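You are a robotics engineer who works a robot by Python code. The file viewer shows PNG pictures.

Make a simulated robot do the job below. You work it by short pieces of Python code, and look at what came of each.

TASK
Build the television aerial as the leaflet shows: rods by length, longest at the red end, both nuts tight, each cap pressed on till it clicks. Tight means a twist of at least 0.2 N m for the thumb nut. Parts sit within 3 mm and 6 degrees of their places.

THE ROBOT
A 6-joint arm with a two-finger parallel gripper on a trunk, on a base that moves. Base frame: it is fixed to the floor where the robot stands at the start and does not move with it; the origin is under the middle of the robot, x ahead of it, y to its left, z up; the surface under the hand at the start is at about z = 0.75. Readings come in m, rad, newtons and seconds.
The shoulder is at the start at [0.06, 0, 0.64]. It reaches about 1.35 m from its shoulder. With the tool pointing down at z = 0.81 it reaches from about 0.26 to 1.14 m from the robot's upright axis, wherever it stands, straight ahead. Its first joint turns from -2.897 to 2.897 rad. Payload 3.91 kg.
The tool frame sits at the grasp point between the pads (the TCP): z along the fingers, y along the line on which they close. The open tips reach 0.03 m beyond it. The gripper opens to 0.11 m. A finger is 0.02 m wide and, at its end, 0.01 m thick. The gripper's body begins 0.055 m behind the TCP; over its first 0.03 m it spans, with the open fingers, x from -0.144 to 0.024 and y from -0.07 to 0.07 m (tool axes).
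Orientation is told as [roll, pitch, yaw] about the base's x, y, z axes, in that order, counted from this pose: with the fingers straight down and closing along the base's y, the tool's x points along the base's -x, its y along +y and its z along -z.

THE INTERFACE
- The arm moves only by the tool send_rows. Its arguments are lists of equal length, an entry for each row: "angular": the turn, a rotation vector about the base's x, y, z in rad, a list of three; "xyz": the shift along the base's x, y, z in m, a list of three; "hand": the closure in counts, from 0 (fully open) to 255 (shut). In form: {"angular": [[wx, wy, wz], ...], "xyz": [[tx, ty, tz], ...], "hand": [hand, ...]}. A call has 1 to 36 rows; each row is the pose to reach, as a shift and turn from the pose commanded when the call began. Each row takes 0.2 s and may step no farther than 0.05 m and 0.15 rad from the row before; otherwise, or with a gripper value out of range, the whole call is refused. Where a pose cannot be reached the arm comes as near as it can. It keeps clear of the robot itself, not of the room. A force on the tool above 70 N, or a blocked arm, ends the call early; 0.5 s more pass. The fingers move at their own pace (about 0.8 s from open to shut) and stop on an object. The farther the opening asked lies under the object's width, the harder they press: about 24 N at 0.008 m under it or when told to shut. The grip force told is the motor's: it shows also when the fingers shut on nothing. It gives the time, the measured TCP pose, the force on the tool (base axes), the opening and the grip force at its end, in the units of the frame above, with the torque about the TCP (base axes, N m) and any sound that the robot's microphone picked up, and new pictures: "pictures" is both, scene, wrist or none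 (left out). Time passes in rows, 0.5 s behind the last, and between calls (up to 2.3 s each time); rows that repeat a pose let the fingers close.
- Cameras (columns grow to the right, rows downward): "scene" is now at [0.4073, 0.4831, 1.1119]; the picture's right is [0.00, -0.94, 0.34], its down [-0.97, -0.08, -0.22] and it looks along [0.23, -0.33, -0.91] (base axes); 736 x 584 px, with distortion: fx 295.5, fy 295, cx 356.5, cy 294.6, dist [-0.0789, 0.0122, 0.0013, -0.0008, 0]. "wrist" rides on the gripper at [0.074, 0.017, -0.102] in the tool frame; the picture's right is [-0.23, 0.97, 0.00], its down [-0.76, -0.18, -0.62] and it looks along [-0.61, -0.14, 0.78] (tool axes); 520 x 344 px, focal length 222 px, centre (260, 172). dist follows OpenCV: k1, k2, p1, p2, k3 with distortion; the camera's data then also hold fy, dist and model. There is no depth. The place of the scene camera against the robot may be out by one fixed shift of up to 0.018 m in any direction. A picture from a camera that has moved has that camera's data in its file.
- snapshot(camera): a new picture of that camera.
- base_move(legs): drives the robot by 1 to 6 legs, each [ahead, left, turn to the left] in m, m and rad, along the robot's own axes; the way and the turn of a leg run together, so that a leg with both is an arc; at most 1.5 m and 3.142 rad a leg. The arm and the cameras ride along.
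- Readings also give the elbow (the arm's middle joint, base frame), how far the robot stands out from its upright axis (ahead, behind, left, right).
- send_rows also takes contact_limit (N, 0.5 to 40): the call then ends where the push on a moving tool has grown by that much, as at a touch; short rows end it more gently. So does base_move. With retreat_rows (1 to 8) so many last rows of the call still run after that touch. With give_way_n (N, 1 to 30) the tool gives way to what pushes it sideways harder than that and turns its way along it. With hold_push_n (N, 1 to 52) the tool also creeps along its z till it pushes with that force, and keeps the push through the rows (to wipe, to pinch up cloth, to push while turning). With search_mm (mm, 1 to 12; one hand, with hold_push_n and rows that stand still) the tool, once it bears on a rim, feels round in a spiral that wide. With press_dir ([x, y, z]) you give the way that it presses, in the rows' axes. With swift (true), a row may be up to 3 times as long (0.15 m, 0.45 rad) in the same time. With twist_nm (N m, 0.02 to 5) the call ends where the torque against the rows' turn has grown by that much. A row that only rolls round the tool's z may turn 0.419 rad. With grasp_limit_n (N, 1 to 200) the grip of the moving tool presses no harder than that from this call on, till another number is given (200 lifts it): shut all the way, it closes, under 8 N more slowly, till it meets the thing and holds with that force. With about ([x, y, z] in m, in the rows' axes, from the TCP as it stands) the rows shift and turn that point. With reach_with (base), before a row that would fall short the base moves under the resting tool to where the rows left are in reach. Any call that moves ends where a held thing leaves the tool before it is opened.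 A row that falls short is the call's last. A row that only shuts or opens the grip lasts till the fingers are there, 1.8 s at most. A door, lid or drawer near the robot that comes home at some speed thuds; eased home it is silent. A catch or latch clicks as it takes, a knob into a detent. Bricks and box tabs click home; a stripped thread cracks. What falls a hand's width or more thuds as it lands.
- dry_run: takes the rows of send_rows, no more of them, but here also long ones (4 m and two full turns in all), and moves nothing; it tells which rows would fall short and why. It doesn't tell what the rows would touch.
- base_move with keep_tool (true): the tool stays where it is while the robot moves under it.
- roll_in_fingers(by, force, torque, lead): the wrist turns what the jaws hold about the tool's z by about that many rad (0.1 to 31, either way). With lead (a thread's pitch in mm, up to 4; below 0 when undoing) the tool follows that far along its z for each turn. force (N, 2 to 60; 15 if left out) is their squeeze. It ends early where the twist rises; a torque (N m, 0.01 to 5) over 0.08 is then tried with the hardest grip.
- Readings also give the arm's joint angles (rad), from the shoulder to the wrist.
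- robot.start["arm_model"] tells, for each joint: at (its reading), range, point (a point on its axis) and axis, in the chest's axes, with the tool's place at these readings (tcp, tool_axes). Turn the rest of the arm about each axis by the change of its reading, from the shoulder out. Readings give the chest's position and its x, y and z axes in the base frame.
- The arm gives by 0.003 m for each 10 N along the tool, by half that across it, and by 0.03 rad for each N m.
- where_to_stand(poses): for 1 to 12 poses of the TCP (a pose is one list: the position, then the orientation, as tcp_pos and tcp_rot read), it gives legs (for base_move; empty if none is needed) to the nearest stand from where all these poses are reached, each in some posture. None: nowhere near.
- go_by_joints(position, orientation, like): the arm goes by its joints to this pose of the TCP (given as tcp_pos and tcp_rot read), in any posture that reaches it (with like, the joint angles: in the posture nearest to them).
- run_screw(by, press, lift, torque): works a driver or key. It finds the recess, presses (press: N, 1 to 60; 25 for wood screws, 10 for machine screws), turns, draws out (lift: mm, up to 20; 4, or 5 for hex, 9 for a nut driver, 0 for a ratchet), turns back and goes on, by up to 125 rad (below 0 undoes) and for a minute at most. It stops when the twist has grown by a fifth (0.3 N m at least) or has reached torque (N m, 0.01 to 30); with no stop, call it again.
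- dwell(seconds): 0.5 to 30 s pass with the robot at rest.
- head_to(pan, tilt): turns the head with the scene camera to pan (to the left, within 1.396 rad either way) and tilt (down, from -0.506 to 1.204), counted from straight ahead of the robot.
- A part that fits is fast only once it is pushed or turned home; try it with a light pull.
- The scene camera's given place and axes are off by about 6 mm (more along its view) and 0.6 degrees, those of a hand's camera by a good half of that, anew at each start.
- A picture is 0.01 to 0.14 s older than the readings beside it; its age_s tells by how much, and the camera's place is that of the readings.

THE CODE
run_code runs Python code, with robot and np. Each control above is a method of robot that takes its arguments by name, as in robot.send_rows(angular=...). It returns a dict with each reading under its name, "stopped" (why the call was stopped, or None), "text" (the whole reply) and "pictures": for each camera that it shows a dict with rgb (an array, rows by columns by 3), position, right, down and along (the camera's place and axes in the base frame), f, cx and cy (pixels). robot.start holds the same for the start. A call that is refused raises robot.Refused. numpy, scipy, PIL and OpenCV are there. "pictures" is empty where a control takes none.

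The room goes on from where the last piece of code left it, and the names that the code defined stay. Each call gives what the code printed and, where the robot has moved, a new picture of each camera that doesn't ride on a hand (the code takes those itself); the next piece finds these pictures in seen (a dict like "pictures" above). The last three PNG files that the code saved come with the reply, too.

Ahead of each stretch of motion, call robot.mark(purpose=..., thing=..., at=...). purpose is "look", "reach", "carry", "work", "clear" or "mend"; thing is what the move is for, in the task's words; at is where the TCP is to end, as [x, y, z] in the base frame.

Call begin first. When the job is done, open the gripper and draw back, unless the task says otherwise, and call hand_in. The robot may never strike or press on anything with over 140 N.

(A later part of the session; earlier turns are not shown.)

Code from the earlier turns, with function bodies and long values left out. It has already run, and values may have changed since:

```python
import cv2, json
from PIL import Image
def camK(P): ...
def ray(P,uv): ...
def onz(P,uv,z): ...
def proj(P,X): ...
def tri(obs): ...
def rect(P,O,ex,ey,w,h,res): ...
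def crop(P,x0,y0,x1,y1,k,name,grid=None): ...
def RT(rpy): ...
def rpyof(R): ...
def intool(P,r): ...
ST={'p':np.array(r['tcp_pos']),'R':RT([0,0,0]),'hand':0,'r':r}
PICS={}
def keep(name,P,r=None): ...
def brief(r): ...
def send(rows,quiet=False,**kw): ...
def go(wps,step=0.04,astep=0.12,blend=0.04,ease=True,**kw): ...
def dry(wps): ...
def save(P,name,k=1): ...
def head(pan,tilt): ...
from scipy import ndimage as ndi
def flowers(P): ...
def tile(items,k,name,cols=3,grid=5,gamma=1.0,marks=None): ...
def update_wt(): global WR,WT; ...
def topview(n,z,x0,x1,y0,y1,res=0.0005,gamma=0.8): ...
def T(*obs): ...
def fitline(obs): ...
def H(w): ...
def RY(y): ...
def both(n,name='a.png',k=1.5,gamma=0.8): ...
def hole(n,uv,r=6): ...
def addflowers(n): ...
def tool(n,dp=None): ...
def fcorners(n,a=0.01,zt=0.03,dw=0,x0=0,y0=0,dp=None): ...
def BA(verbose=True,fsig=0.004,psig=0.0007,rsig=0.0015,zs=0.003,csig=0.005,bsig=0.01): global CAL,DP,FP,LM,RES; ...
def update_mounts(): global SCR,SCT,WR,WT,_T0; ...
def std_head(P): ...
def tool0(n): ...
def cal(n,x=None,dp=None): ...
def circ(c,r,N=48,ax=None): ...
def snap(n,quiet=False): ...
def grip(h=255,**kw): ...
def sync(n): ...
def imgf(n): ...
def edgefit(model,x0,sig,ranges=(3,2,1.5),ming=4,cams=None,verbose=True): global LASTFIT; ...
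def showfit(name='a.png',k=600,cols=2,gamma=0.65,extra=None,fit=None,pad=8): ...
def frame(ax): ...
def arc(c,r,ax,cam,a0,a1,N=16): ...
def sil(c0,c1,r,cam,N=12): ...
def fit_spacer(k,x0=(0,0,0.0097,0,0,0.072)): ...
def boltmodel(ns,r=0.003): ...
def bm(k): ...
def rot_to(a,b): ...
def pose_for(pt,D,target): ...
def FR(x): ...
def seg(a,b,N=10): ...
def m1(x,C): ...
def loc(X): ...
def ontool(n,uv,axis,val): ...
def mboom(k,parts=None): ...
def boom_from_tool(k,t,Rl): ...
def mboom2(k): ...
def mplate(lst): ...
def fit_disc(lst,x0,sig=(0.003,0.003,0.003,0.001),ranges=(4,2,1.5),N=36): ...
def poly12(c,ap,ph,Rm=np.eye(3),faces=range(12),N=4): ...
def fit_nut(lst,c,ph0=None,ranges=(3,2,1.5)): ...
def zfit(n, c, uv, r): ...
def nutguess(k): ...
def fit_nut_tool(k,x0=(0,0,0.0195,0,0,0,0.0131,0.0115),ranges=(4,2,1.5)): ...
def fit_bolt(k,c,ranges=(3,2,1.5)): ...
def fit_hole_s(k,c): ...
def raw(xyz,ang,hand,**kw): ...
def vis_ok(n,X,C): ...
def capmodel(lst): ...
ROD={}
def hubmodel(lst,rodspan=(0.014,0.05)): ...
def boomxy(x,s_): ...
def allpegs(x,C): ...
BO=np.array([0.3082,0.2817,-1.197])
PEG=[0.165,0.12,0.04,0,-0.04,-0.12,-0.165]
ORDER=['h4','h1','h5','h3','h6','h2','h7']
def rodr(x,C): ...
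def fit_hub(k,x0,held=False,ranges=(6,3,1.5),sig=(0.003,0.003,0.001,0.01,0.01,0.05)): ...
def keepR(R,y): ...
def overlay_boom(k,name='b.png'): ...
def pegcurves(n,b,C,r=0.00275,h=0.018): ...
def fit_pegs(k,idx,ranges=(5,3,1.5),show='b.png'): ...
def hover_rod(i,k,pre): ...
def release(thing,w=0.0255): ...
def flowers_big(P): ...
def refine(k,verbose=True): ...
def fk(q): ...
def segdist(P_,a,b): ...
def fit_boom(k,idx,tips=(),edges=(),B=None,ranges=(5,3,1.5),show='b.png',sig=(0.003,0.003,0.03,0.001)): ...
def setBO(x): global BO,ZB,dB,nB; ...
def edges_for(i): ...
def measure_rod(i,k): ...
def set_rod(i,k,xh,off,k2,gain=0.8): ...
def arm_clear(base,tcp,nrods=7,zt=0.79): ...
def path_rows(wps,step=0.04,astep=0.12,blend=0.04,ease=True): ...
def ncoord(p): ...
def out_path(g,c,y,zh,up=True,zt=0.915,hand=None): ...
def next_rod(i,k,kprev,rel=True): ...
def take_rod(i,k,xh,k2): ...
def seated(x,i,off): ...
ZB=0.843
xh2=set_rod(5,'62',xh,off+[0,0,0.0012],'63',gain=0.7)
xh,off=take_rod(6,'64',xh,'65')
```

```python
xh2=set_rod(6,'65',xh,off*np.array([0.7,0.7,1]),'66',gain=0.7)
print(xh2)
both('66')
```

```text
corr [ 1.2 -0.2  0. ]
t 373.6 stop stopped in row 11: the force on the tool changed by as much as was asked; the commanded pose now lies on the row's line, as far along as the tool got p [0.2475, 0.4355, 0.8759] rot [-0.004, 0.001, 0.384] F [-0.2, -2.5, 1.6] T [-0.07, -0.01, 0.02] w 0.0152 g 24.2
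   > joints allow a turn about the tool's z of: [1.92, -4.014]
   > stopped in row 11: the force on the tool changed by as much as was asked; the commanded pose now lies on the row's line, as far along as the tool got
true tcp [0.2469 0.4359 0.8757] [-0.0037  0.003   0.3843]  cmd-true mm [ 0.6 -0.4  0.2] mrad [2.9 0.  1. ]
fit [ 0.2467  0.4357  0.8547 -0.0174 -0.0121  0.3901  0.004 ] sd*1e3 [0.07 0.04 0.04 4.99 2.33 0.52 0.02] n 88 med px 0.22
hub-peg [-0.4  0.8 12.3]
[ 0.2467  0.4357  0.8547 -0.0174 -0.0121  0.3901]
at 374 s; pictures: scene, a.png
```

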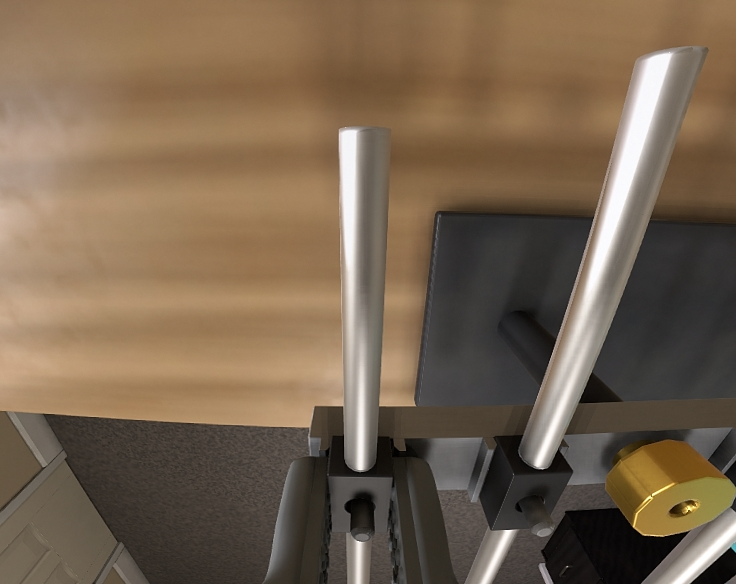

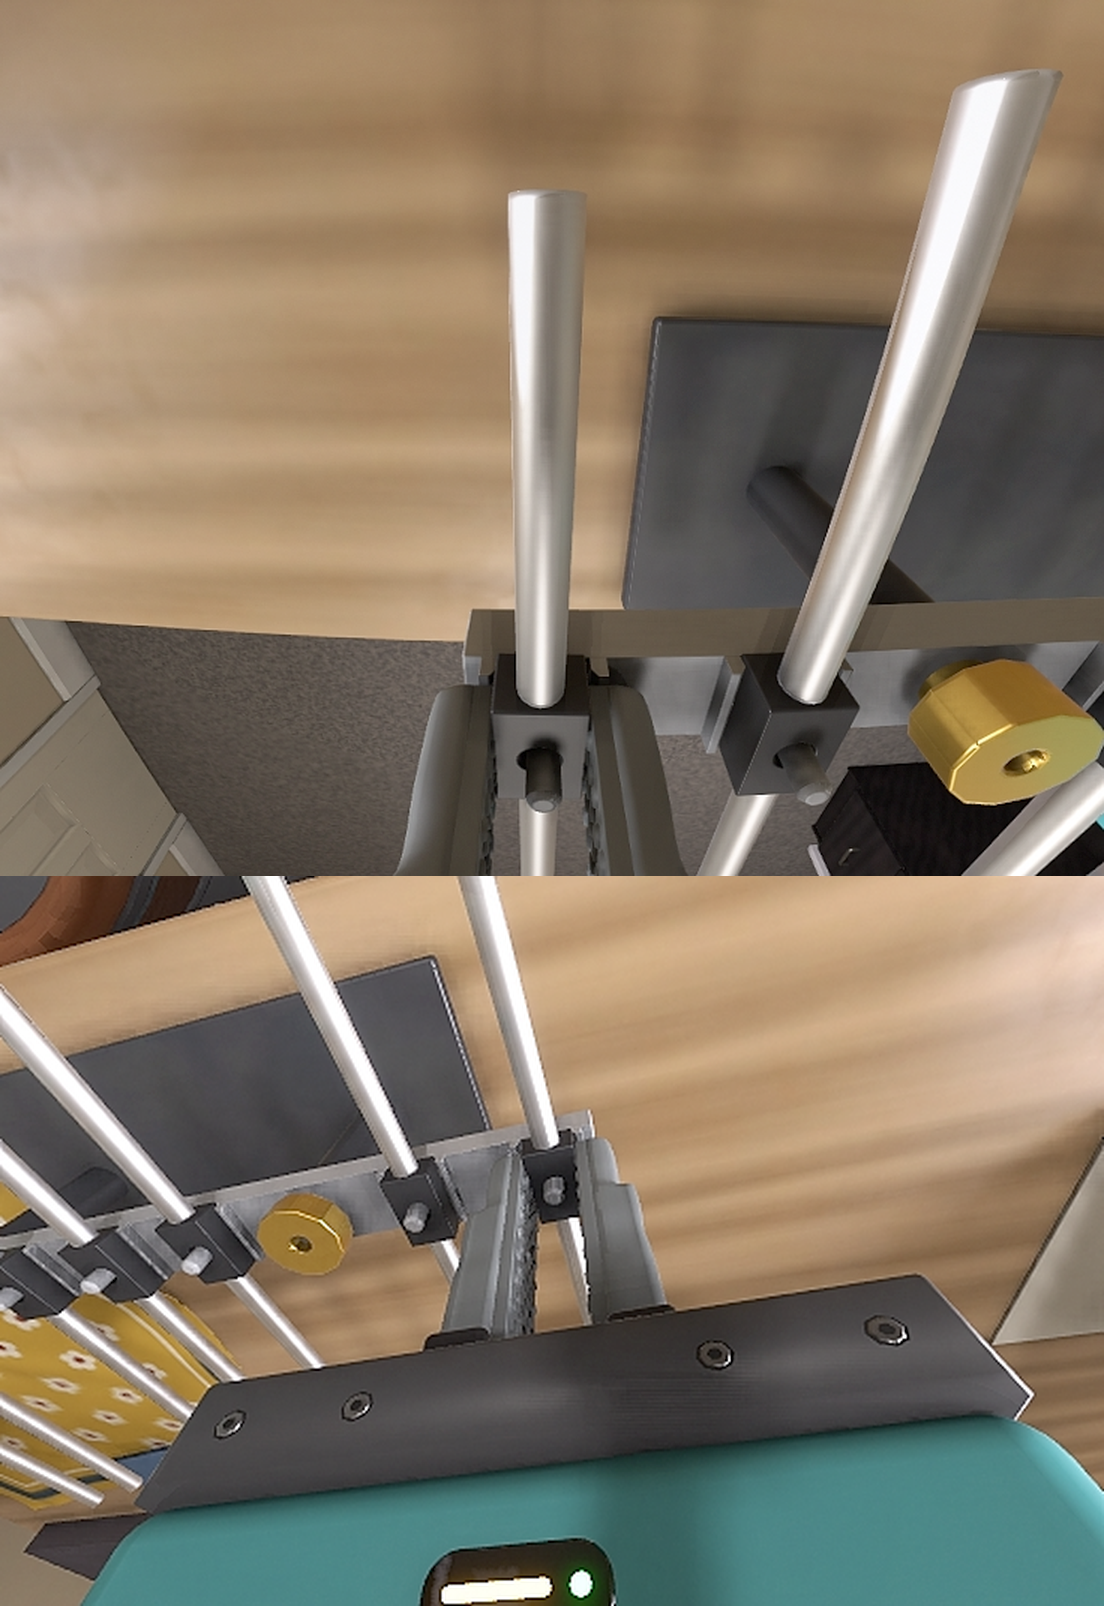

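```python
approx={'c1':(0.834,0.1925),'c2':(0.868,0.31),'c3':(0.80,0.34),'c4':(0.775,0.277),'c5':(0.745,0.245),'c6':(0.705,0.217),'c7':(0.685,0.615)}
def yellow_blobs(n,minA=15):
    im=PICS[n]['rgb']; hsv=cv2.cvtColor(im,cv2.COLOR_RGB2HSV)
    m=(hsv[...,0]>17)&(hsv[...,0]<30)&(hsv[...,1]>150)&(hsv[...,2]>60)
    lab,N=ndi.label(m); o=[]
    for i in range(1,N+1):
        A=(lab==i).sum()
        if A>minA: cy,cx=ndi.center_of_mass(lab==i); o.append((cx,cy,A))
    return o
for n in ['s64','w64','s7','s6','s34','s61','w61','s58','w58']:
    if n not in PICS: continue
    out=[]
    for cx,cy,A in yellow_blobs(n):
        X=onz(cal(n),np.array([[cx,cy]]),0.7672)[0]
        if 0.6<X[0]<0.95 and 0.15<X[1]<0.7 and A<6000: out.append((np.round(X[:2],4).tolist(),int(A)))
    print(n,out)
print(list(PICS))
```

```text
s64 [([0.8331, 0.1931], 2991), ([0.7667, 0.2818], 1528), ([0.7525, 0.2559], 30), ([0.741, 0.2507], 659), ([0.6986, 0.2273], 507)]
w64 [([0.7, 0.2264], 685), ([0.7434, 0.2498], 415), ([0.7694, 0.2791], 329), ([0.7921, 0.3404], 258)]
s7 [([0.8328, 0.1914], 801), ([0.8786, 0.232], 2180), ([0.7, 0.2261], 264), ([0.7414, 0.2496], 343), ([0.8617, 0.3141], 407), ([0.7682, 0.2801], 339), ([0.7919, 0.343], 271), ([0.6836, 0.6133], 71)]
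s6 [([0.7714, 0.1566], 302), ([0.8622, 0.3137], 558), ([0.7706, 0.2798], 420), ([0.7444, 0.2498], 400), ([0.7935, 0.3416], 429), ([0.7006, 0.2254], 372), ([0.6837, 0.6134], 178)]
s34 [([0.859, 0.3147], 729), ([0.8796, 0.2414], 74), ([0.8729, 0.2256], 1690), ([0.8657, 0.2445], 20), ([0.8732, 0.2324], 19), ([0.8683, 0.235], 37), ([0.8291, 0.1938], 542), ([0.786, 0.3452], 616), ([0.76, 0.2822], 317)]
s61 [([0.6923, 0.5936], 29)]
w61 []
s58 []
w58 []
['s0', 'w0', 's2', 's1', 's3', 'w3', 's4', 'w4', 's5', 'w5', 's6', 'w6', 's7', 'w7', 's8', 'w8', 's9', 'w9', 's10', 'w10', 's11', 'w11', 's12', 'w12', 's13', 'w13', 's14', 'w14', 's15', 'w15', 's16', 'w16', 's17', 'w17', 's18', 'w18', 's19', 'w19', 's20', 'w20', 's21', 'w21', 's22', 'w22', 's23', 'w23', 's24', 'w24', 's25', 'w25', 's26', 'w26', 's27', 'w27', 's28', 'w28', 's29', 'w29', 's30', 'w30', 's31', 'w31', 's32', 'w32', 's33', 'w33', 's34', 'w34', 's35', 'w35', 's36', 'w36', 's37', 'w37', 's38', 'w38', 's39', 'w39', 's40', 'w40', 's41', 'w41', 's42', 'w42', 's43', 'w43', 's44', 'w44', 's45', 'w45', 's46', 'w46', 's47', 'w47', 's48', 'w48', 's49', 'w49', 's50', 'w50', 's51', 'w51', 's52', 'w52', 's53', 'w53', 's54', 'w54', 's55', 'w55', 's56', 'w56', 's57', 'w57', 's58', 'w58', 's59', 'w59', 's60', 'w60', 's61', 'w61', 's62', 'w62', 's63', 'w63', 's64', 'w64', 's65', 'w65', 's66', 'w66']
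at 374 s; pictures: none, as the robot has not moved
```

```python
CAP={}
fits=[]
for nm,c,lst in [('c6',(0.700,0.2262),['s64','w64']),('c5',(0.743,0.2498),['s64','w64']),('c4',(0.769,0.2795),['s64','w64']),('c1',(0.8335,0.1928),['s64']),('c3',(0.792,0.341),['w64','s6']),('c2',(0.862,0.314),['s6','s7']),('c7',(0.6837,0.6134),['s6','s7'])]:
    x=edgefit(capmodel(lst),[c[0],c[1],0.7743,0.0048,0.0073,0.0148],[0.004,0.004,0.001,0.0003,0.0003,0.001],ranges=(4,2.5,1.5))
    CAP[nm]=x; fits.append(list(LASTFIT))
its=[]
for f in fits:
    for n in dict.fromkeys(n for n,_ in f):
        U=np.vstack([u for m,u in f if m==n]); c=(U.min(0)+U.max(0))/2; h=int((U.max(0)-U.min(0)).max()/2+8)
        its.append((n,*c,h,[U]))
tile(its,380,'a.png',cols=4,gamma=0.7)
```

```text
fit [0.7004 0.2261 0.7737 0.0047 0.0075 0.0146] sd*1e3 [0.05 0.04 0.04 0.04 0.04 0.06] n 88 med px 0.2
fit [0.744  0.2504 0.7735 0.0049 0.0074 0.0147] sd*1e3 [0.04 0.03 0.04 0.03 0.03 0.07] n 97 med px 0.17
fit [0.7703 0.2803 0.7734 0.0049 0.0073 0.0149] sd*1e3 [0.04 0.03 0.04 0.03 0.03 0.07] n 99 med px 0.15
fit [0.8334 0.1934 0.7744 0.0051 0.0073 0.0142] sd*1e3 [0.2  0.76 0.89 0.08 0.11 0.23] n 48 med px 0.15
fit [0.7936 0.342  0.7707 0.0075 0.0071 0.0124] sd*1e3 [0.08 0.08 0.15 0.05 0.07 0.19] n 100 med px 0.22
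fit [0.8624 0.3134 0.7743 0.0054 0.0074 0.0156] sd*1e3 [0.05 0.05 0.11 0.05 0.05 0.2 ] n 93 med px 0.26
fit [0.6845 0.614  0.7733 0.0048 0.0072 0.0148] sd*1e3 [0.09 0.19 0.11 0.08 0.08 0.11] n 100 med px 0.11
at 374 s; pictures: a.png
```

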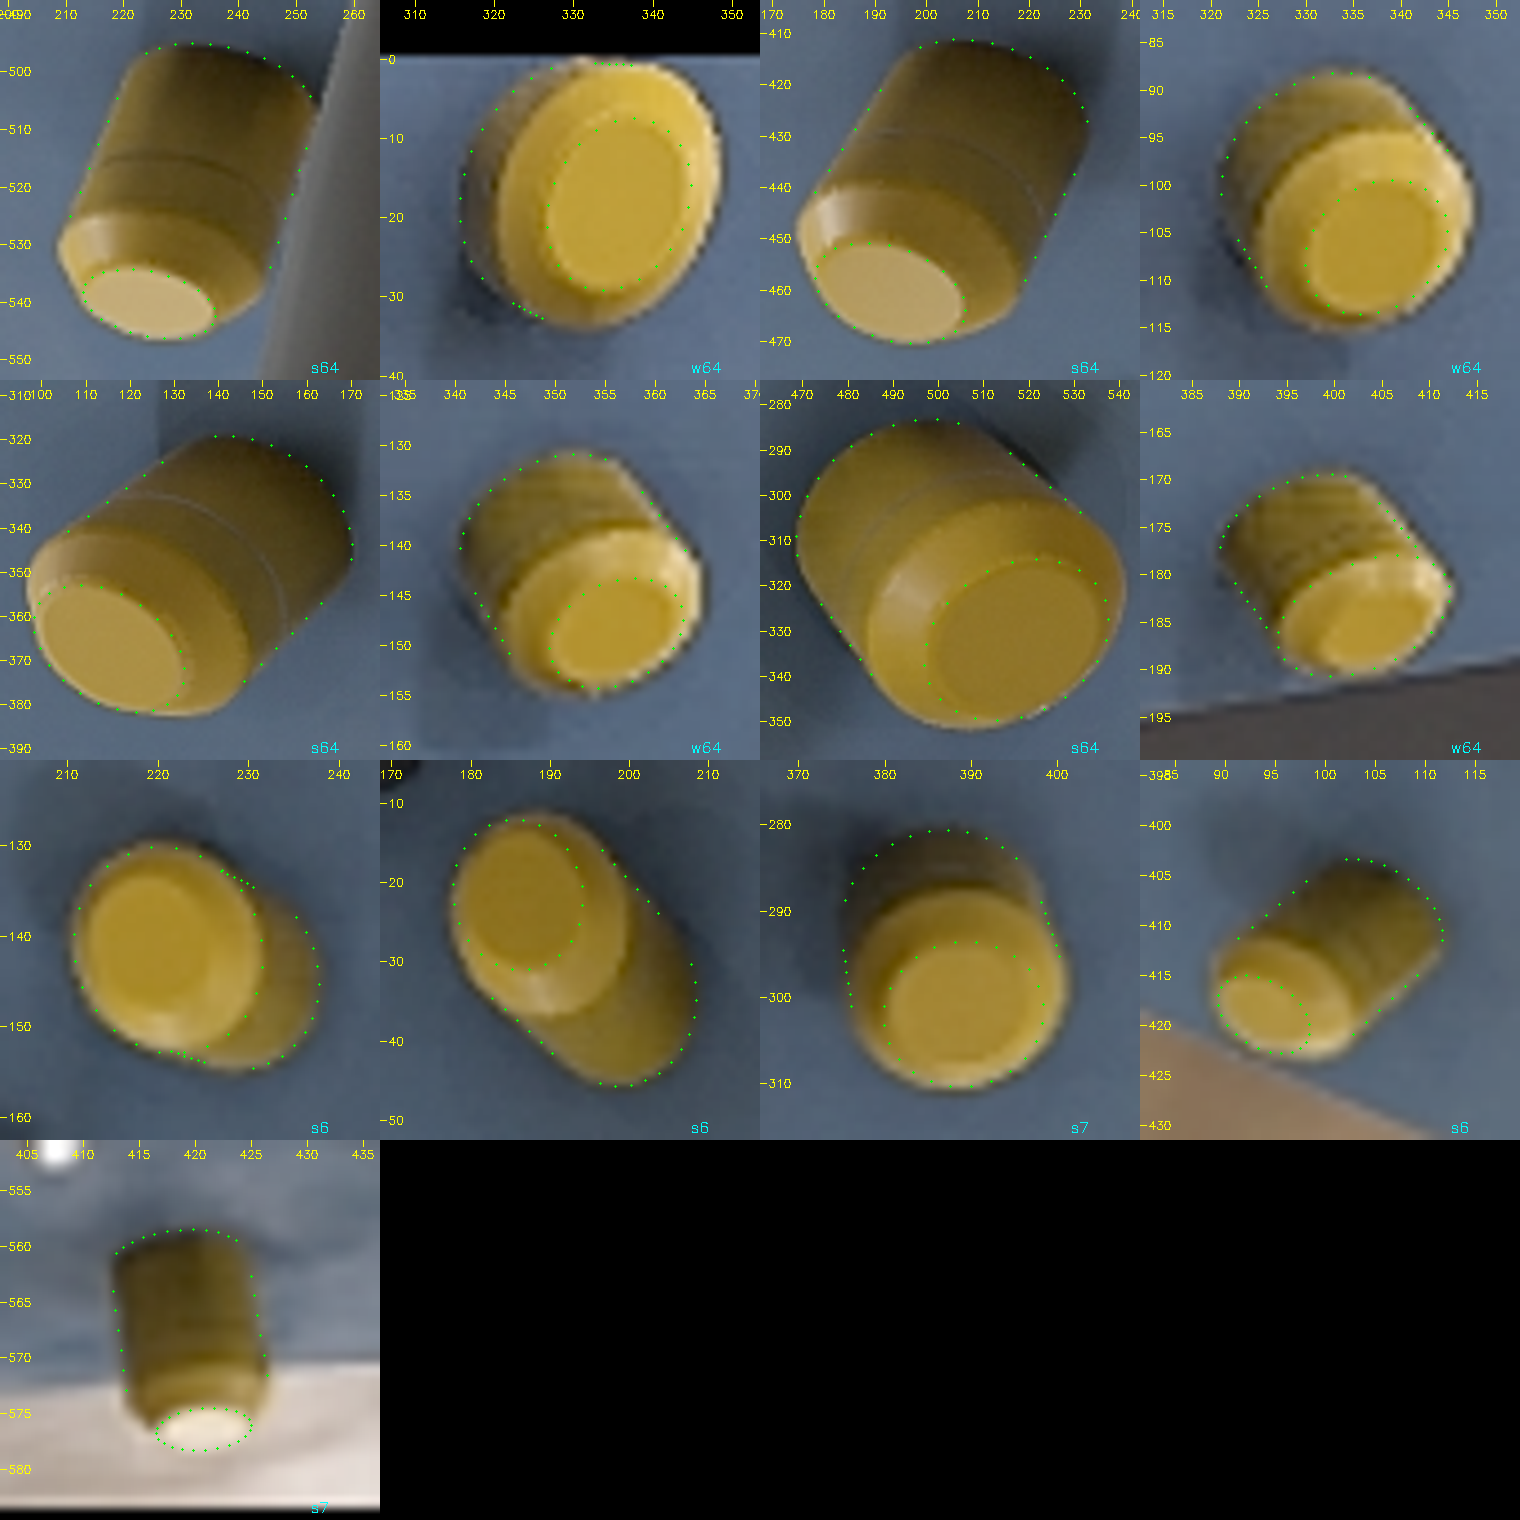

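```python
def capmodel2(lst,held=False):
    def model(x,C):
        c=x[:3]; o=[]; Z=np.array([0,0,1.])
        for n in lst:
            cp=C(n)['position']
            a=45 if held else 60
            o+=[(n,circ(c,x[3],24)),(n,arc(c-[0,0,x[5]],x[4],Z,cp,-a,a,12)),(n,arc(c-[0,0,x[6]],x[4],Z,cp,-a,a,12))]
            if not held: o+=[(n,l) for l in sil(c-[0,0,0.004],c-[0,0,x[5]-0.002],x[4],cp,6)]
        return o
    return model
for nm in ['c6','c5','c4']:
    x=edgefit(capmodel2(['s64','w64']),np.r_[CAP[nm],0.003],[0.004,0.004,0.001,0.0003,0.0003,0.001,0.001],ranges=(2.5,1.5,1.5))
showfit('a.png',k=500)
for k in ['6','7','8','9','10','33','34','35','36']:
    p,T_=tool('w'+k); print(k,np.round(p,3),np.round(rpyof(T_),2),'n',round(0.932*p[0]+0.362*p[1],3))
Image.fromarray(np.hstack([PICS['s7']['rgb'],PICS['s6']['rgb']])).save('b.png')
```

```text
fit [0.7004 0.2261 0.7736 0.0047 0.0075 0.0145 0.0024] sd*1e3 [0.04 0.03 0.04 0.04 0.04 0.06 0.06] n 111 med px 0.19
fit [0.744  0.2503 0.7735 0.0049 0.0074 0.0147 0.0024] sd*1e3 [0.04 0.03 0.04 0.03 0.04 0.07 0.09] n 120 med px 0.18
fit [0.7703 0.2803 0.7734 0.0049 0.0073 0.0149 0.0027] sd*1e3 [0.04 0.03 0.04 0.03 0.03 0.07 0.07] n 123 med px 0.16
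6 [0.648 0.319 0.962] [-0.  -0.1 -0.6] n 0.72
7 [0.879 0.313 0.906] [-0.  -0.  -1.2] n 0.933
8 [0.895 0.317 0.84 ] [-0.  -0.  -1.2] n 0.949
9 [0.28  0.355 0.946] [ 0.   0.  -1.2] n 0.39
10 [0.28  0.357 0.94 ] [-0.  -0.  -1.2] n 0.39
33 [0.338 0.208 0.879] [ 0.01 -0.    0.94] n 0.39
34 [0.88  0.232 0.814] [0.   0.   0.25] n 0.905
35 [0.878 0.235 0.795] [-0.01 -0.    0.23] n 0.904
36 [0.279 0.354 0.908] [ 0.01 -0.    2.75] n 0.388
at 374 s; pictures: a.png, b.png
```

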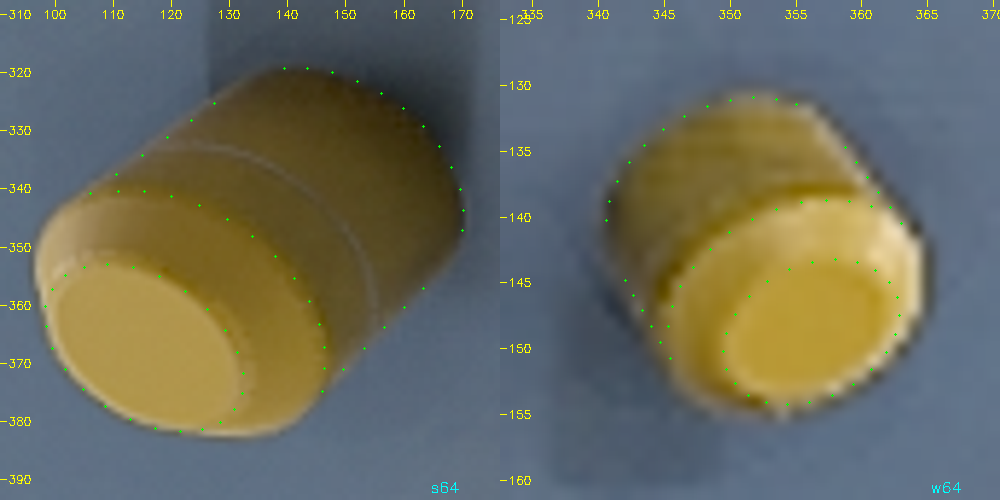

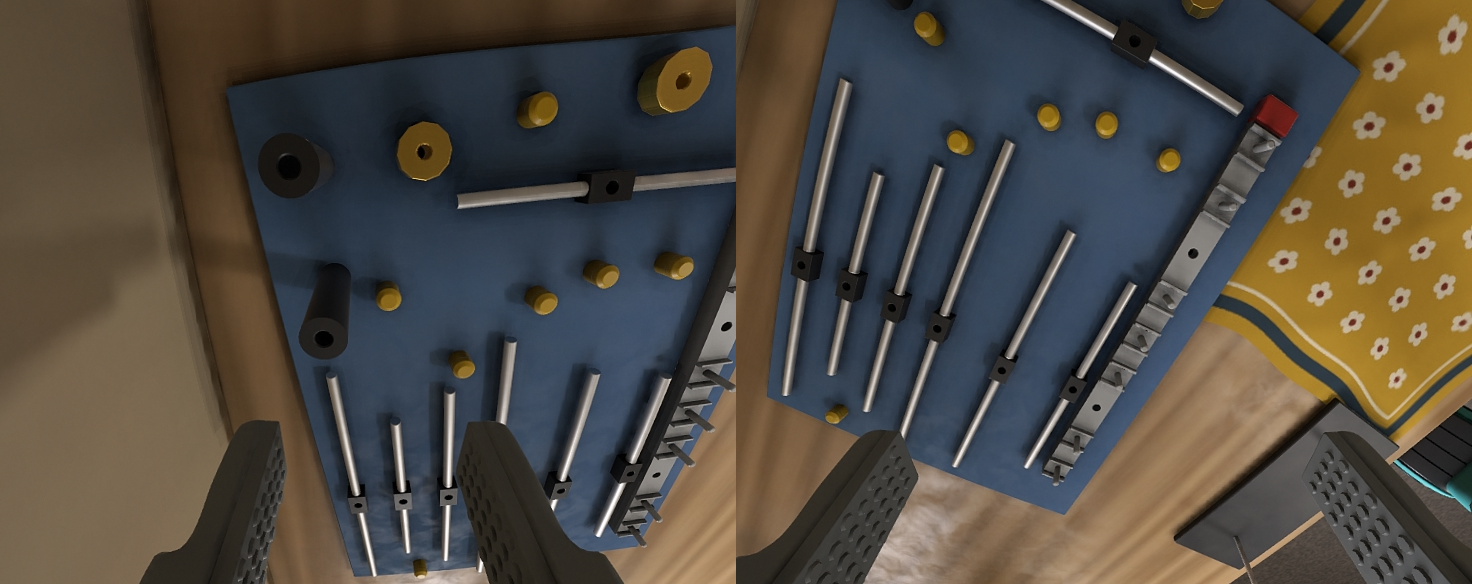

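```python
for nm,x in CAP.items(): print(nm,np.round(x[:3],4),np.round(arm_clear((0.079,-0.216),x[:2]),3))
for h in ORDER: print(h,np.round(ROD[h]['c'],3),np.round(arm_clear((0.079,-0.216),ROD[h]['c'][:2],nrods=ORDER.index(h)),3))
print(np.round(arm_clear((0.0,0.0),ROD[ORDER[1]]['c'][:2],nrods=1),3))
print(robot.start['arm_model'])
print(ST['r']['text'])
```

```text
c6 [0.7004 0.2261 0.7737] [0.231 0.715]
c5 [0.744  0.2504 0.7735] [0.218 0.764]
c4 [0.7703 0.2803 0.7734] [0.206 0.803]
c1 [0.8334 0.1934 0.7744] [0.222 0.806]
c3 [0.7936 0.342  0.7707] [0.186 0.86 ]
c2 [0.8624 0.3134 0.7743] [0.191 0.896]
c7 [0.6845 0.614  0.7733] [0.082 0.993]
h4 [0.695 0.452 0.771] [1.    0.869]
h1 [0.803 0.512 0.77 ] [0.121 0.985]
h5 [0.633 0.431 0.771] [0.175 0.815]
h3 [0.731 0.472 0.771] [0.147 0.907]
h6 [0.583 0.391 0.771] [0.199 0.752]
h2 [0.767 0.492 0.77 ] [0.136 0.946]
h7 [0.776 0.207 0.771] [0.225 0.765]
[0.035 0.902]
{'at': [-1.18595, -0.05952, 0.0, 1.61827, 0.00052, 1.58144, 1.18595], 'range': [[-2.86234, 2.86234], [-1.46608, 2.05949], [0.0, 0.0], [0.03491, 2.56563], [-2.86234, 2.86234], [-2.00713, 2.00713], [-3.00197, 3.00197]], 'point': [[-0.0008, -0.0008, -0.1494], [-0.001, -0.0011, 0.0006], [-0.0053, -0.0112, 0.1781], [0.0021, 0.008, 0.5951], [0.0675, 0.1697, 0.6439], [0.2072, 0.5145, 0.6492], [0.2073, 0.5148, 0.5792]], 'axis': [[0.0016, 0.0017, -1.0], [-0.9269, 0.3754, -0.0009], [0.0, 0.0, 0.0], [-0.9269, 0.3754, -0.0009], [0.3753, 0.9268, 0.0143], [-0.9269, 0.3754, -0.0004], [0.0017, 0.0033, -1.0]], 'slides': [False, False, False, False, False, False, False], 'tcp': [0.2075, 0.5152, 0.4442], 'tool_axes': [[-1.0, 0.0, -0.0017], [0.0, 1.0, 0.0033], [0.0017, 0.0033, -1.0]]}
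time_s: 373.6
tcp_pos: [0.2475, 0.4355, 0.8759]
tcp_rot: [-0.004, 0.001, 0.384]
contact_force: [-0.2, -2.5, 1.6]
torque: [-0.07, -0.01, 0.02]
gripper_width: 0.0152
grip_force: 24.2
joint angles: [-1.405, 0.138, 0.0, 1.77, 0.0, 1.234, 1.025]
elbow: [0.1575, -0.093, 1.2228]
joints allow a turn about the tool's z of: [1.92, -4.014]
robot x, y, heading: [0.0791, -0.2162, 0.002]
stands out: [0.305, 0.305, 0.726, 0.305]
chest position: [0.1405, -0.2139, 0.6395]
chest axes: [[1.0, 0.0027, -0.0014], [-0.0027, 1.0, -0.0024], [0.0014, 0.0024, 1.0]]
head pan, tilt: [-0.002, 0.419]
stopped in row 11: the force on the tool changed by as much as was asked; the commanded pose now lies on the row's line, as far along as the tool got
at 374 s; pictures: none, as the robot has not moved
```

```python
CX=[0.0048,0.0074,0.0147,0.0025]
YB=BO[2]+np.pi/2
def fit_cap(k,c0,held=False,ranges=(5,2.5,1.5),sig=0.003):
    x=edgefit(capmodel2(['s'+k,'w'+k],held),np.r_[c0[:3],CX],[sig,sig,0.001,0.0001,0.0001,0.0003,0.0002],ranges=ranges)
    return x[:3]
def blob_near(k,c,z=0.7672):
    best=[]
    for n in('s'+k,'w'+k):
        o=[onz(cal(n),np.array([[cx,cy]]),z)[0] for cx,cy,A in yellow_blobs(n,60)]
        if o: best.append(min(o,key=lambda X:np.linalg.norm(X[:2]-c[:2])))
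    return best
def next_cap(nm,num,k,kprev,thing_prev,y=None,zt=0.92):
    y=YB if y is None else y
    if kprev: sync(kprev)
    g=release(thing_prev)
    c=CAP[nm]
    robot.mark(purpose='reach',thing='cap %d of 7'%num,at=[float(c[0]),float(c[1]),0.7908])
    r=go(out_path(g,c,y,0.815,up=True,zt=zt),step=0.045,astep=0.135,blend=0.03)
    p,T_=snap(k); print('blobs',np.round(blob_near(k,c),4))
    x=fit_cap(k,[c[0],c[1],0.7736]); print('cap in tool',np.round(T_.T@(x-p)*1000,1),'moved',np.round((x[:2]-c[:2])*1000,1))
    showfit('a.png',k=400,gamma=0.7); return x
xc=next_cap('c6',1,'67','66','rod 7 of 7 (by length)')
```

```text
t 378.4 stop None p [0.7017, 0.2267, 0.8162] rot [-0.001, 0.0, 0.384] F [-0.4, -0.4, -0.4] T [0.01, 0.02, -0.02] w 0.025 g 0.1
   > joints allow a turn about the tool's z of: [2.618, -3.142]
true tcp [0.7012 0.227  0.8153] [0.0003 0.0009 0.3846]  cmd-true mm [-0.8 -0.9 -0.3] mrad [ 0.1 -0.9 -0.8]
blobs [[0.7003 0.227  0.7672]
 [0.6994 0.2253 0.7672]]
fit [0.7    0.2259 0.7741 0.0048 0.0074 0.0147 0.0023] sd*1e3 [0.04 0.03 0.05 0.03 0.03 0.08 0.07] n 120 med px 0.16
cap in tool [ 1.6 -0.6 41.2] moved [-0.5 -0.3]
at 378 s; pictures: scene, a.png
```

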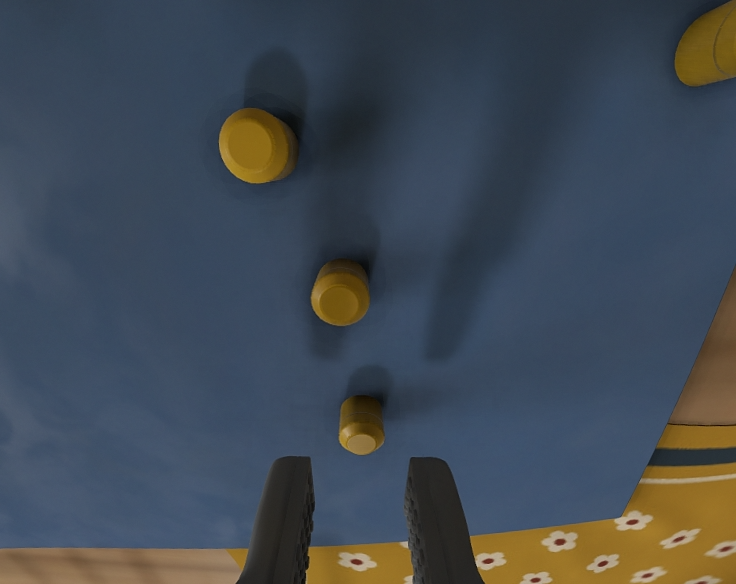

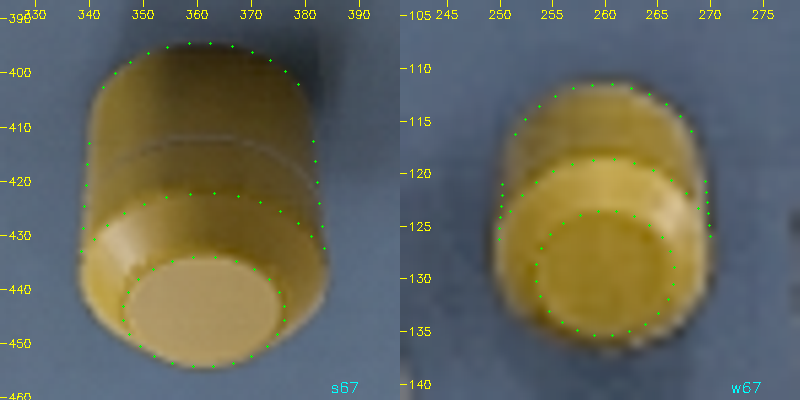

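```python
def pegtip_model(k,js,hubs=True):
    def model(x,C):
        o=[]; d=np.array([np.cos(x[2]),np.sin(x[2]),0]); O=np.array([x[0],x[1],x[3]])
        for n in('s'+k,'w'+k):
            for j in js:
                b0=boomxy(BO,PEG[j]); b=O+d*PEG[j]; cp=C(n)['position']
                if vis_ok(n,np.array([b0+[0,0,0.012],b0+[0,0,0.02]]),C):
                    o+=[(n,l) for l in sil(b+[0,0,0.0128],b+[0,0,0.0162],0.0029,cp,5)]+[(n,circ(b+[0,0,0.0183],0.0015,12))]
        return o
    return model
def take_cap(num,i,k,xc,k2,zh=0.901):
    sync(k); Rg=ST['R']; y=rpyof(Rg)[2]
    g=np.array([xc[0],xc[1],xc[2]+0.0172])
    r=send(path_rows([(g,Rg)],step=0.012)+[(g,Rg,255)]*3)
    assert 0.0115<r['gripper_width']<0.0165
    tg=boomxy(BO,PEG[i]); yr=YB
    robot.mark(purpose='carry',thing='cap %d of 7'%num,at=[float(tg[0]),float(tg[1]),0.887])
    d=tg-g; d[2]=0; u=d/np.linalg.norm(d); dy=yr-y
    w1=g+u*0.09; w1[2]=0.915; w2=tg-u*0.015; w2[2]=0.922
    r=go([(g+[0,0,0.035],),(w1,RY(y+dy*0.15)),(w2,RY(yr)),([tg[0],tg[1],zh],RY(yr),None,0.3)],step=0.04,astep=0.13,blend=0.025)
    p,T_=snap(k2)
    x=fit_cap(k2,p+T_@[0,0,0.0172],held=True,ranges=(5,2.5,1.5),sig=0.002); print('cap in tool',np.round(T_.T@(x-p)*1000,1))
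    return x
xc=take_cap(1,3,'67',xc,'68')
fc=list(LASTFIT)
xb=edgefit(pegtip_model('68',[2,3,4]),[*BO,ZB],(0.0015,0.0015,0.004,0.001),ranges=(4,2.5,1.5))
showfit('b.png',k=800,fit=fc+LASTFIT,gamma=0.8)
both('68')
```

```text
t 380.6 stop None p [0.6995, 0.226, 0.7914] rot [-0.001, 0.002, 0.384] F [-0.6, 0.1, -0.3] T [-0.01, -0.03, -0.01] w 0.014 g 23.7
   > mean force: [0.24, -0.17, 0.25]
   > joints allow a turn about the tool's z of: [2.618, -3.142]
t 384.3 stop None p [0.3088, 0.2813, 0.9009] rot [-0.001, 0.002, 0.384] F [0.0, 0.6, -0.3] T [0.03, 0.05, 0.02] w 0.014 g 24.6
   > joints allow a turn about the tool's z of: [2.094, -3.84]
true tcp [0.3091 0.282  0.9007] [-0.0005  0.0017  0.3842]  cmd-true mm [-0.4  0.3  0.3] mrad [ 1.1 -1.4 -0.4]
fit [0.3095 0.2825 0.8844 0.0048 0.0074 0.0146 0.0025] sd*1e3 [0.06 0.04 0.04 0.03 0.09 0.1  0.08] n 98 med px 0.36
cap in tool [-0.7  0.3 16.3]
fit [ 0.3092  0.2825 -1.1897  0.8441] sd*1e3 [0.06 0.03 1.5  0.06] n 113 med px 0.46
at 384 s; pictures: scene, b.png, a.png
```

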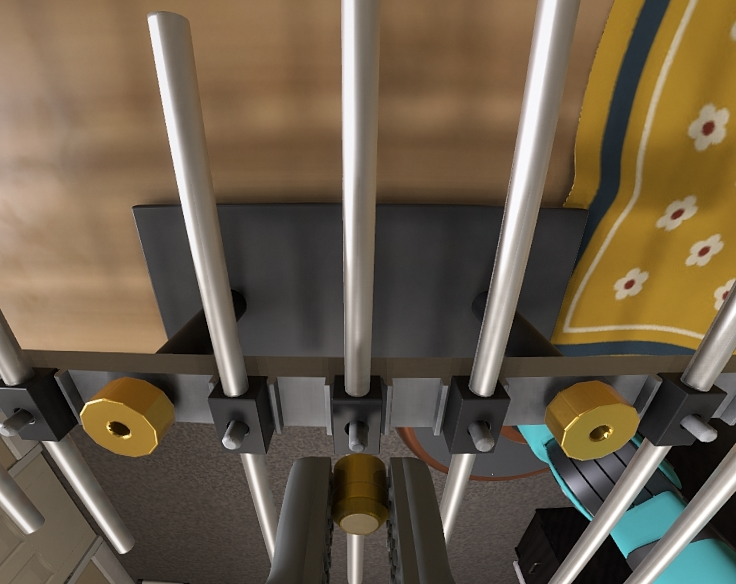

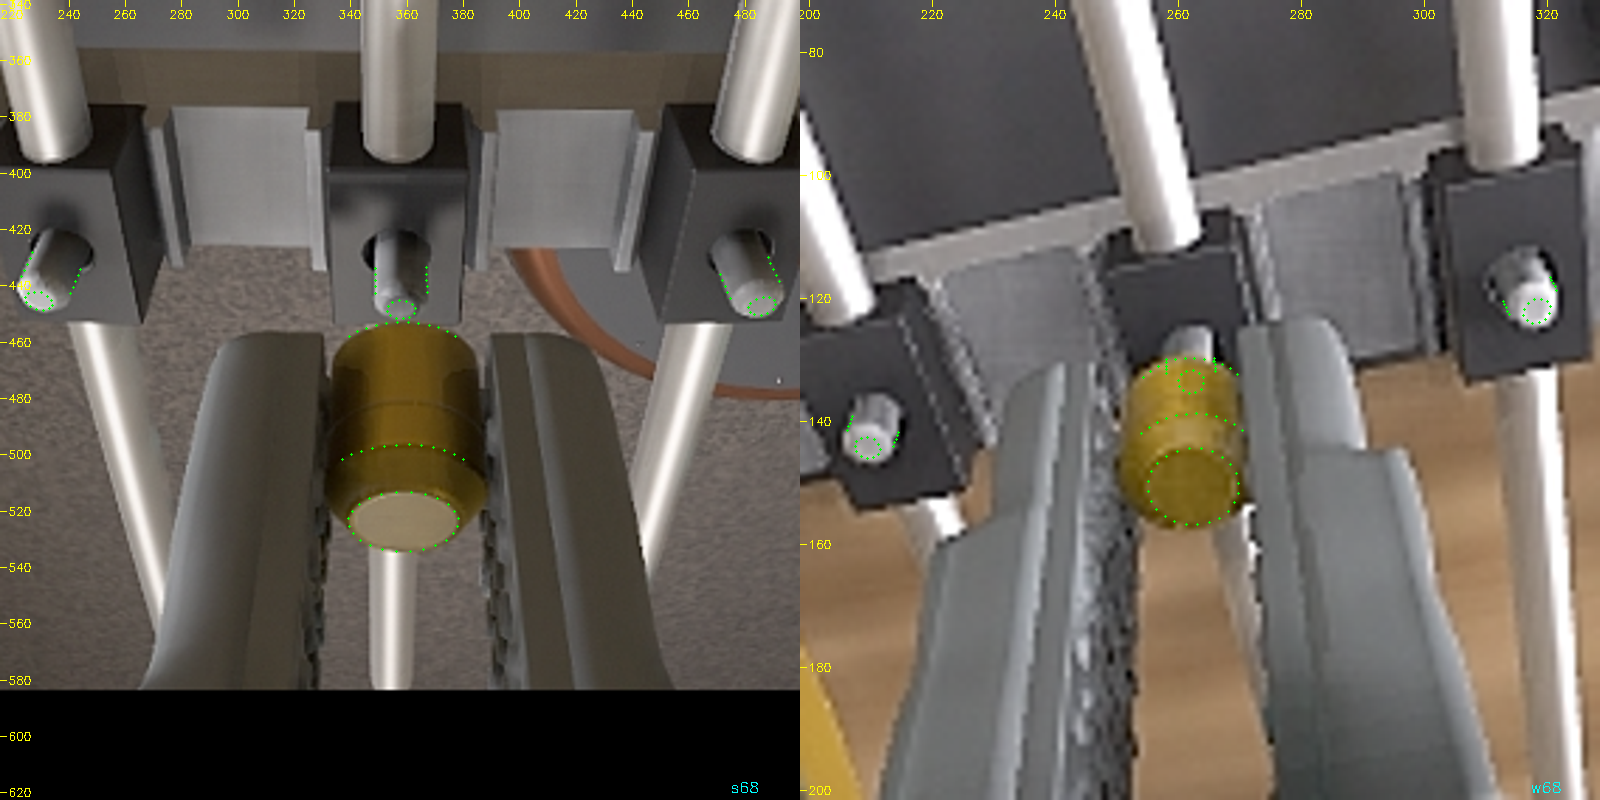

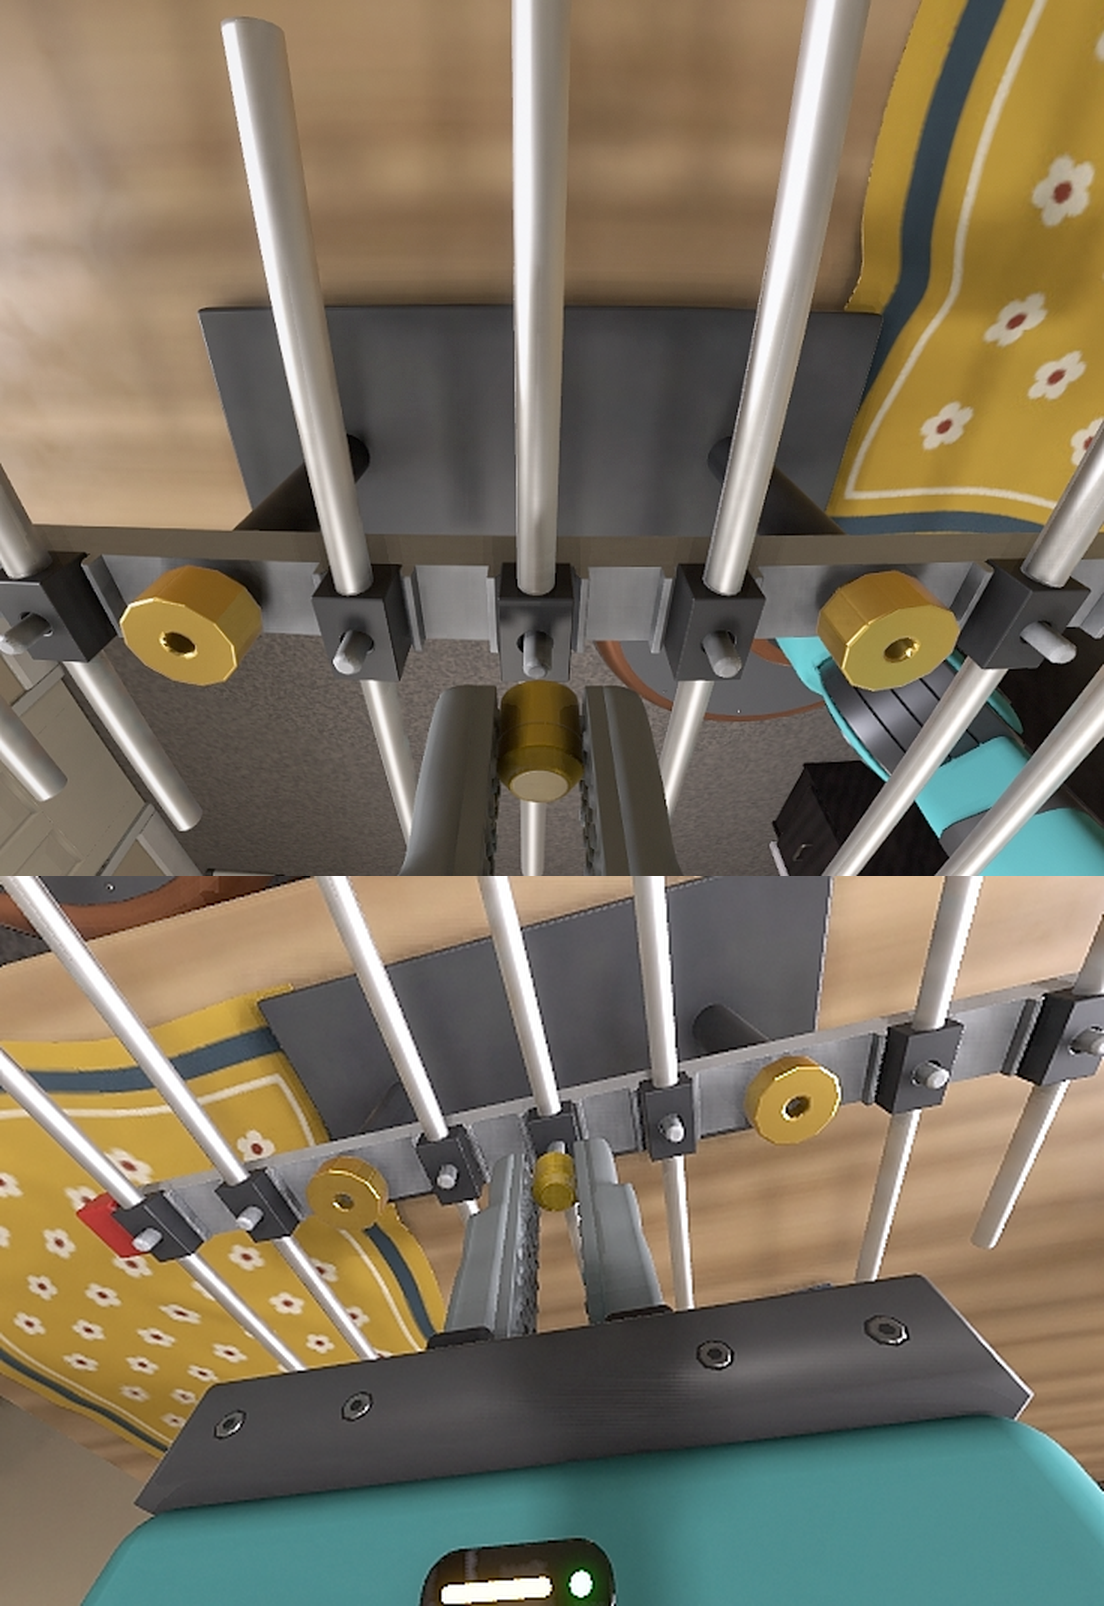

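```python
sync('68'); p0=ST['p'].copy(); R_=ST['R']
tg=boomxy(BO,PEG[3])
robot.mark(purpose='work',thing='cap 1 of 7',at=[float(tg[0]),float(tg[1]),0.886])
zs=[-0.002,-0.005,-0.008,-0.010,-0.012,-0.0135,-0.015,-0.016,-0.017]
r=send([(p0+[0,0,z],R_,255) for z in zs],contact_limit=5)
p,T_=snap('69')
x=fit_cap('69',p+T_@[-0.0007,0.0003,0.0163],held=True,ranges=(4,2.5,1.5),sig=0.002); print('cap in tool',np.round(T_.T@(x-p)*1000,1))
tile([('s69',360,490,70),('w69',262,140,35)],700,'a.png',cols=2,gamma=0.7)
```

```text
t 386.6 stop stopped in row 9: the force on the tool changed by as much as was asked; the commanded pose now lies on the row's line, as far along as the tool got p [0.3092, 0.2824, 0.8874] rot [-0.002, 0.002, 0.384] F [-0.8, 0.5, 1.9] T [-0.03, 0.01, 0.0] w 0.014 g 23.6
   > joints allow a turn about the tool's z of: [2.094, -3.84]
   > stopped in row 9: the force on the tool changed by as much as was asked; the commanded pose now lies on the row's line, as far along as the tool got
true tcp [0.3092 0.2822 0.8874] [-0.0008  0.002   0.385 ]  cmd-true mm [-0.   0.2 -0. ] mrad [ 0.4 -0.2 -0.8]
fit [0.3096 0.2827 0.8711 0.0047 0.0074 0.0146 0.0025] sd*1e3 [0.05 0.03 0.04 0.03 0.08 0.09 0.07] n 97 med px 0.3
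cap in tool [-0.6  0.3 16.3]
at 387 s; pictures: scene, a.png
```

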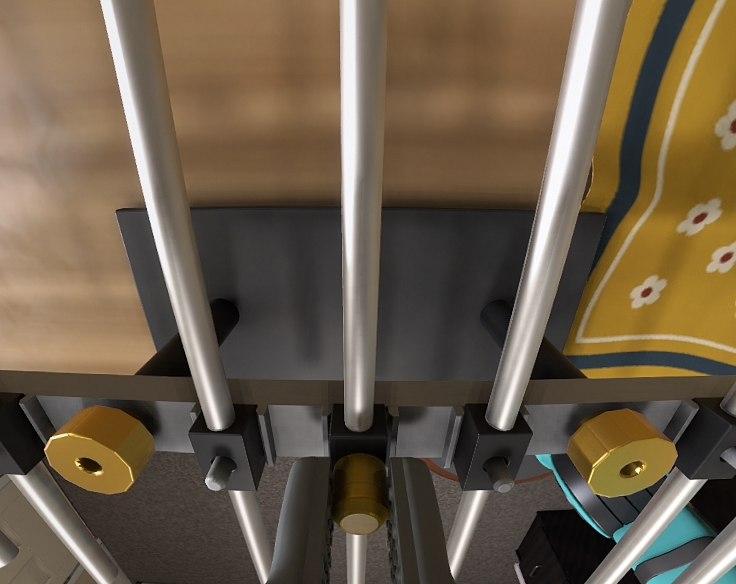

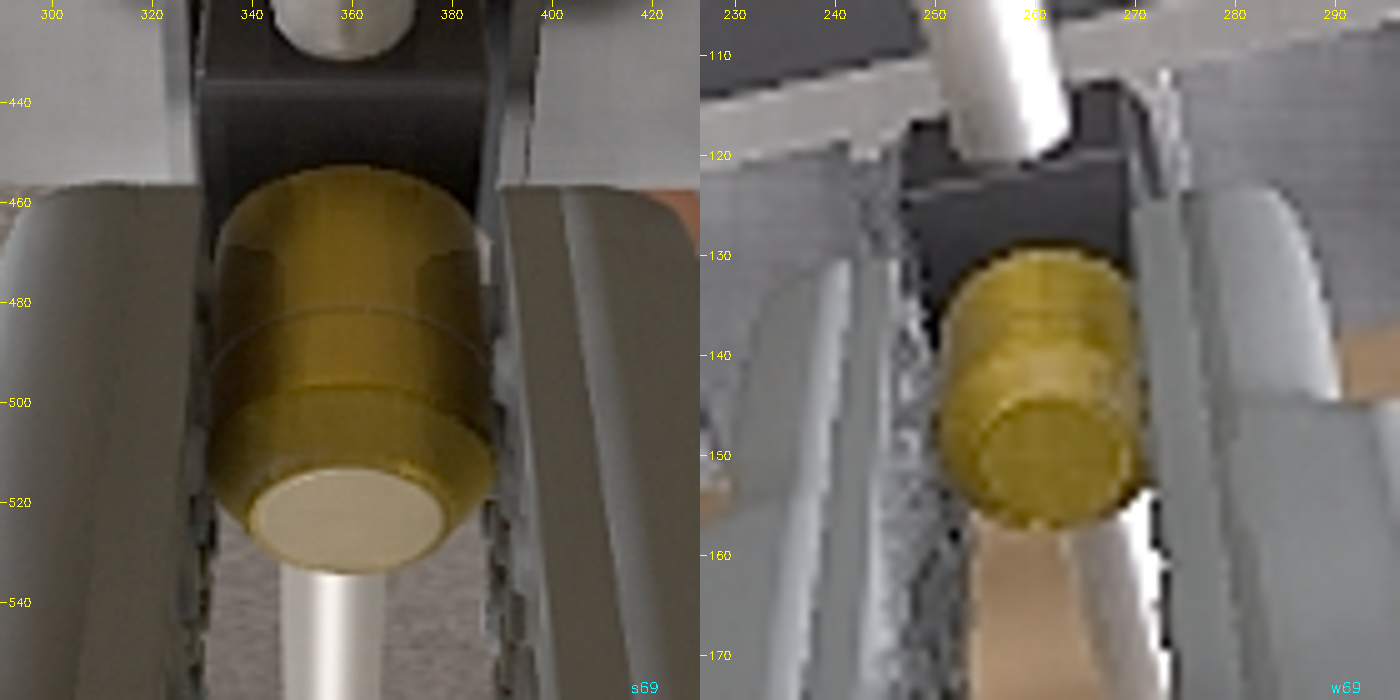

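```python
sync('69'); p0=ST['p'].copy(); R_=ST['R']
zs=-np.arange(1,8)*0.0011
r=send([(p0+[0,0,z],R_,255) for z in zs],contact_limit=20)
print(r['text'])
p,T_=snap('70')
x=fit_cap('70',p+T_@[-0.0007,0.0003,0.0163],held=True,ranges=(4,2.5,1.5),sig=0.002); print('cap in tool',np.round(T_.T@(x-p)*1000,1))
tile([('s70',360,490,70),('w70',262,140,35)],700,'a.png',cols=2,gamma=0.7)
```

```text
t 388.2 stop None p [0.3101, 0.2812, 0.8857] rot [0.001, 0.0, 0.384] F [-0.5, 1.3, 15.3] T [0.03, 0.0, 0.04] w 0.014 g 23.7
   > joints allow a turn about the tool's z of: [2.094, -3.84]
   > heard: snap
time_s: 388.2
tcp_pos: [0.3101, 0.2812, 0.8857]
tcp_rot: [0.001, 0.0, 0.384]
contact_force: [-0.5, 1.3, 15.3]
torque: [0.03, 0.0, 0.04]
gripper_width: 0.014
grip_force: 23.7
joint angles: [-1.243, -0.089, 0.0, 2.005, 0.0, 1.222, 0.86]
elbow: [0.1377, -0.2221, 1.2339]
joints allow a turn about the tool's z of: [2.094, -3.84]
robot x, y, heading: [0.0791, -0.2162, 0.002]
stands out: [0.348, 0.305, 0.571, 0.305]
chest position: [0.141, -0.2161, 0.6404]
chest axes: [[1.0, 0.0029, -0.0011], [-0.0029, 1.0, -0.0009], [0.0011, 0.0009, 1.0]]
head pan, tilt: [-0.002, 0.419]
heard: snap
true tcp [0.3091 0.2813 0.8853] [ 0.0019 -0.0003  0.3845]  cmd-true mm [ 0.1  1.  -5.6] mrad [-3.4  1.1  0.5]
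fit [0.3095 0.2818 0.869  0.0047 0.0074 0.0146 0.0025] sd*1e3 [0.05 0.04 0.04 0.03 0.08 0.09 0.07] n 98 med px 0.25
cap in tool [-0.6  0.3 16.3]
at 388 s; pictures: scene, a.png
```

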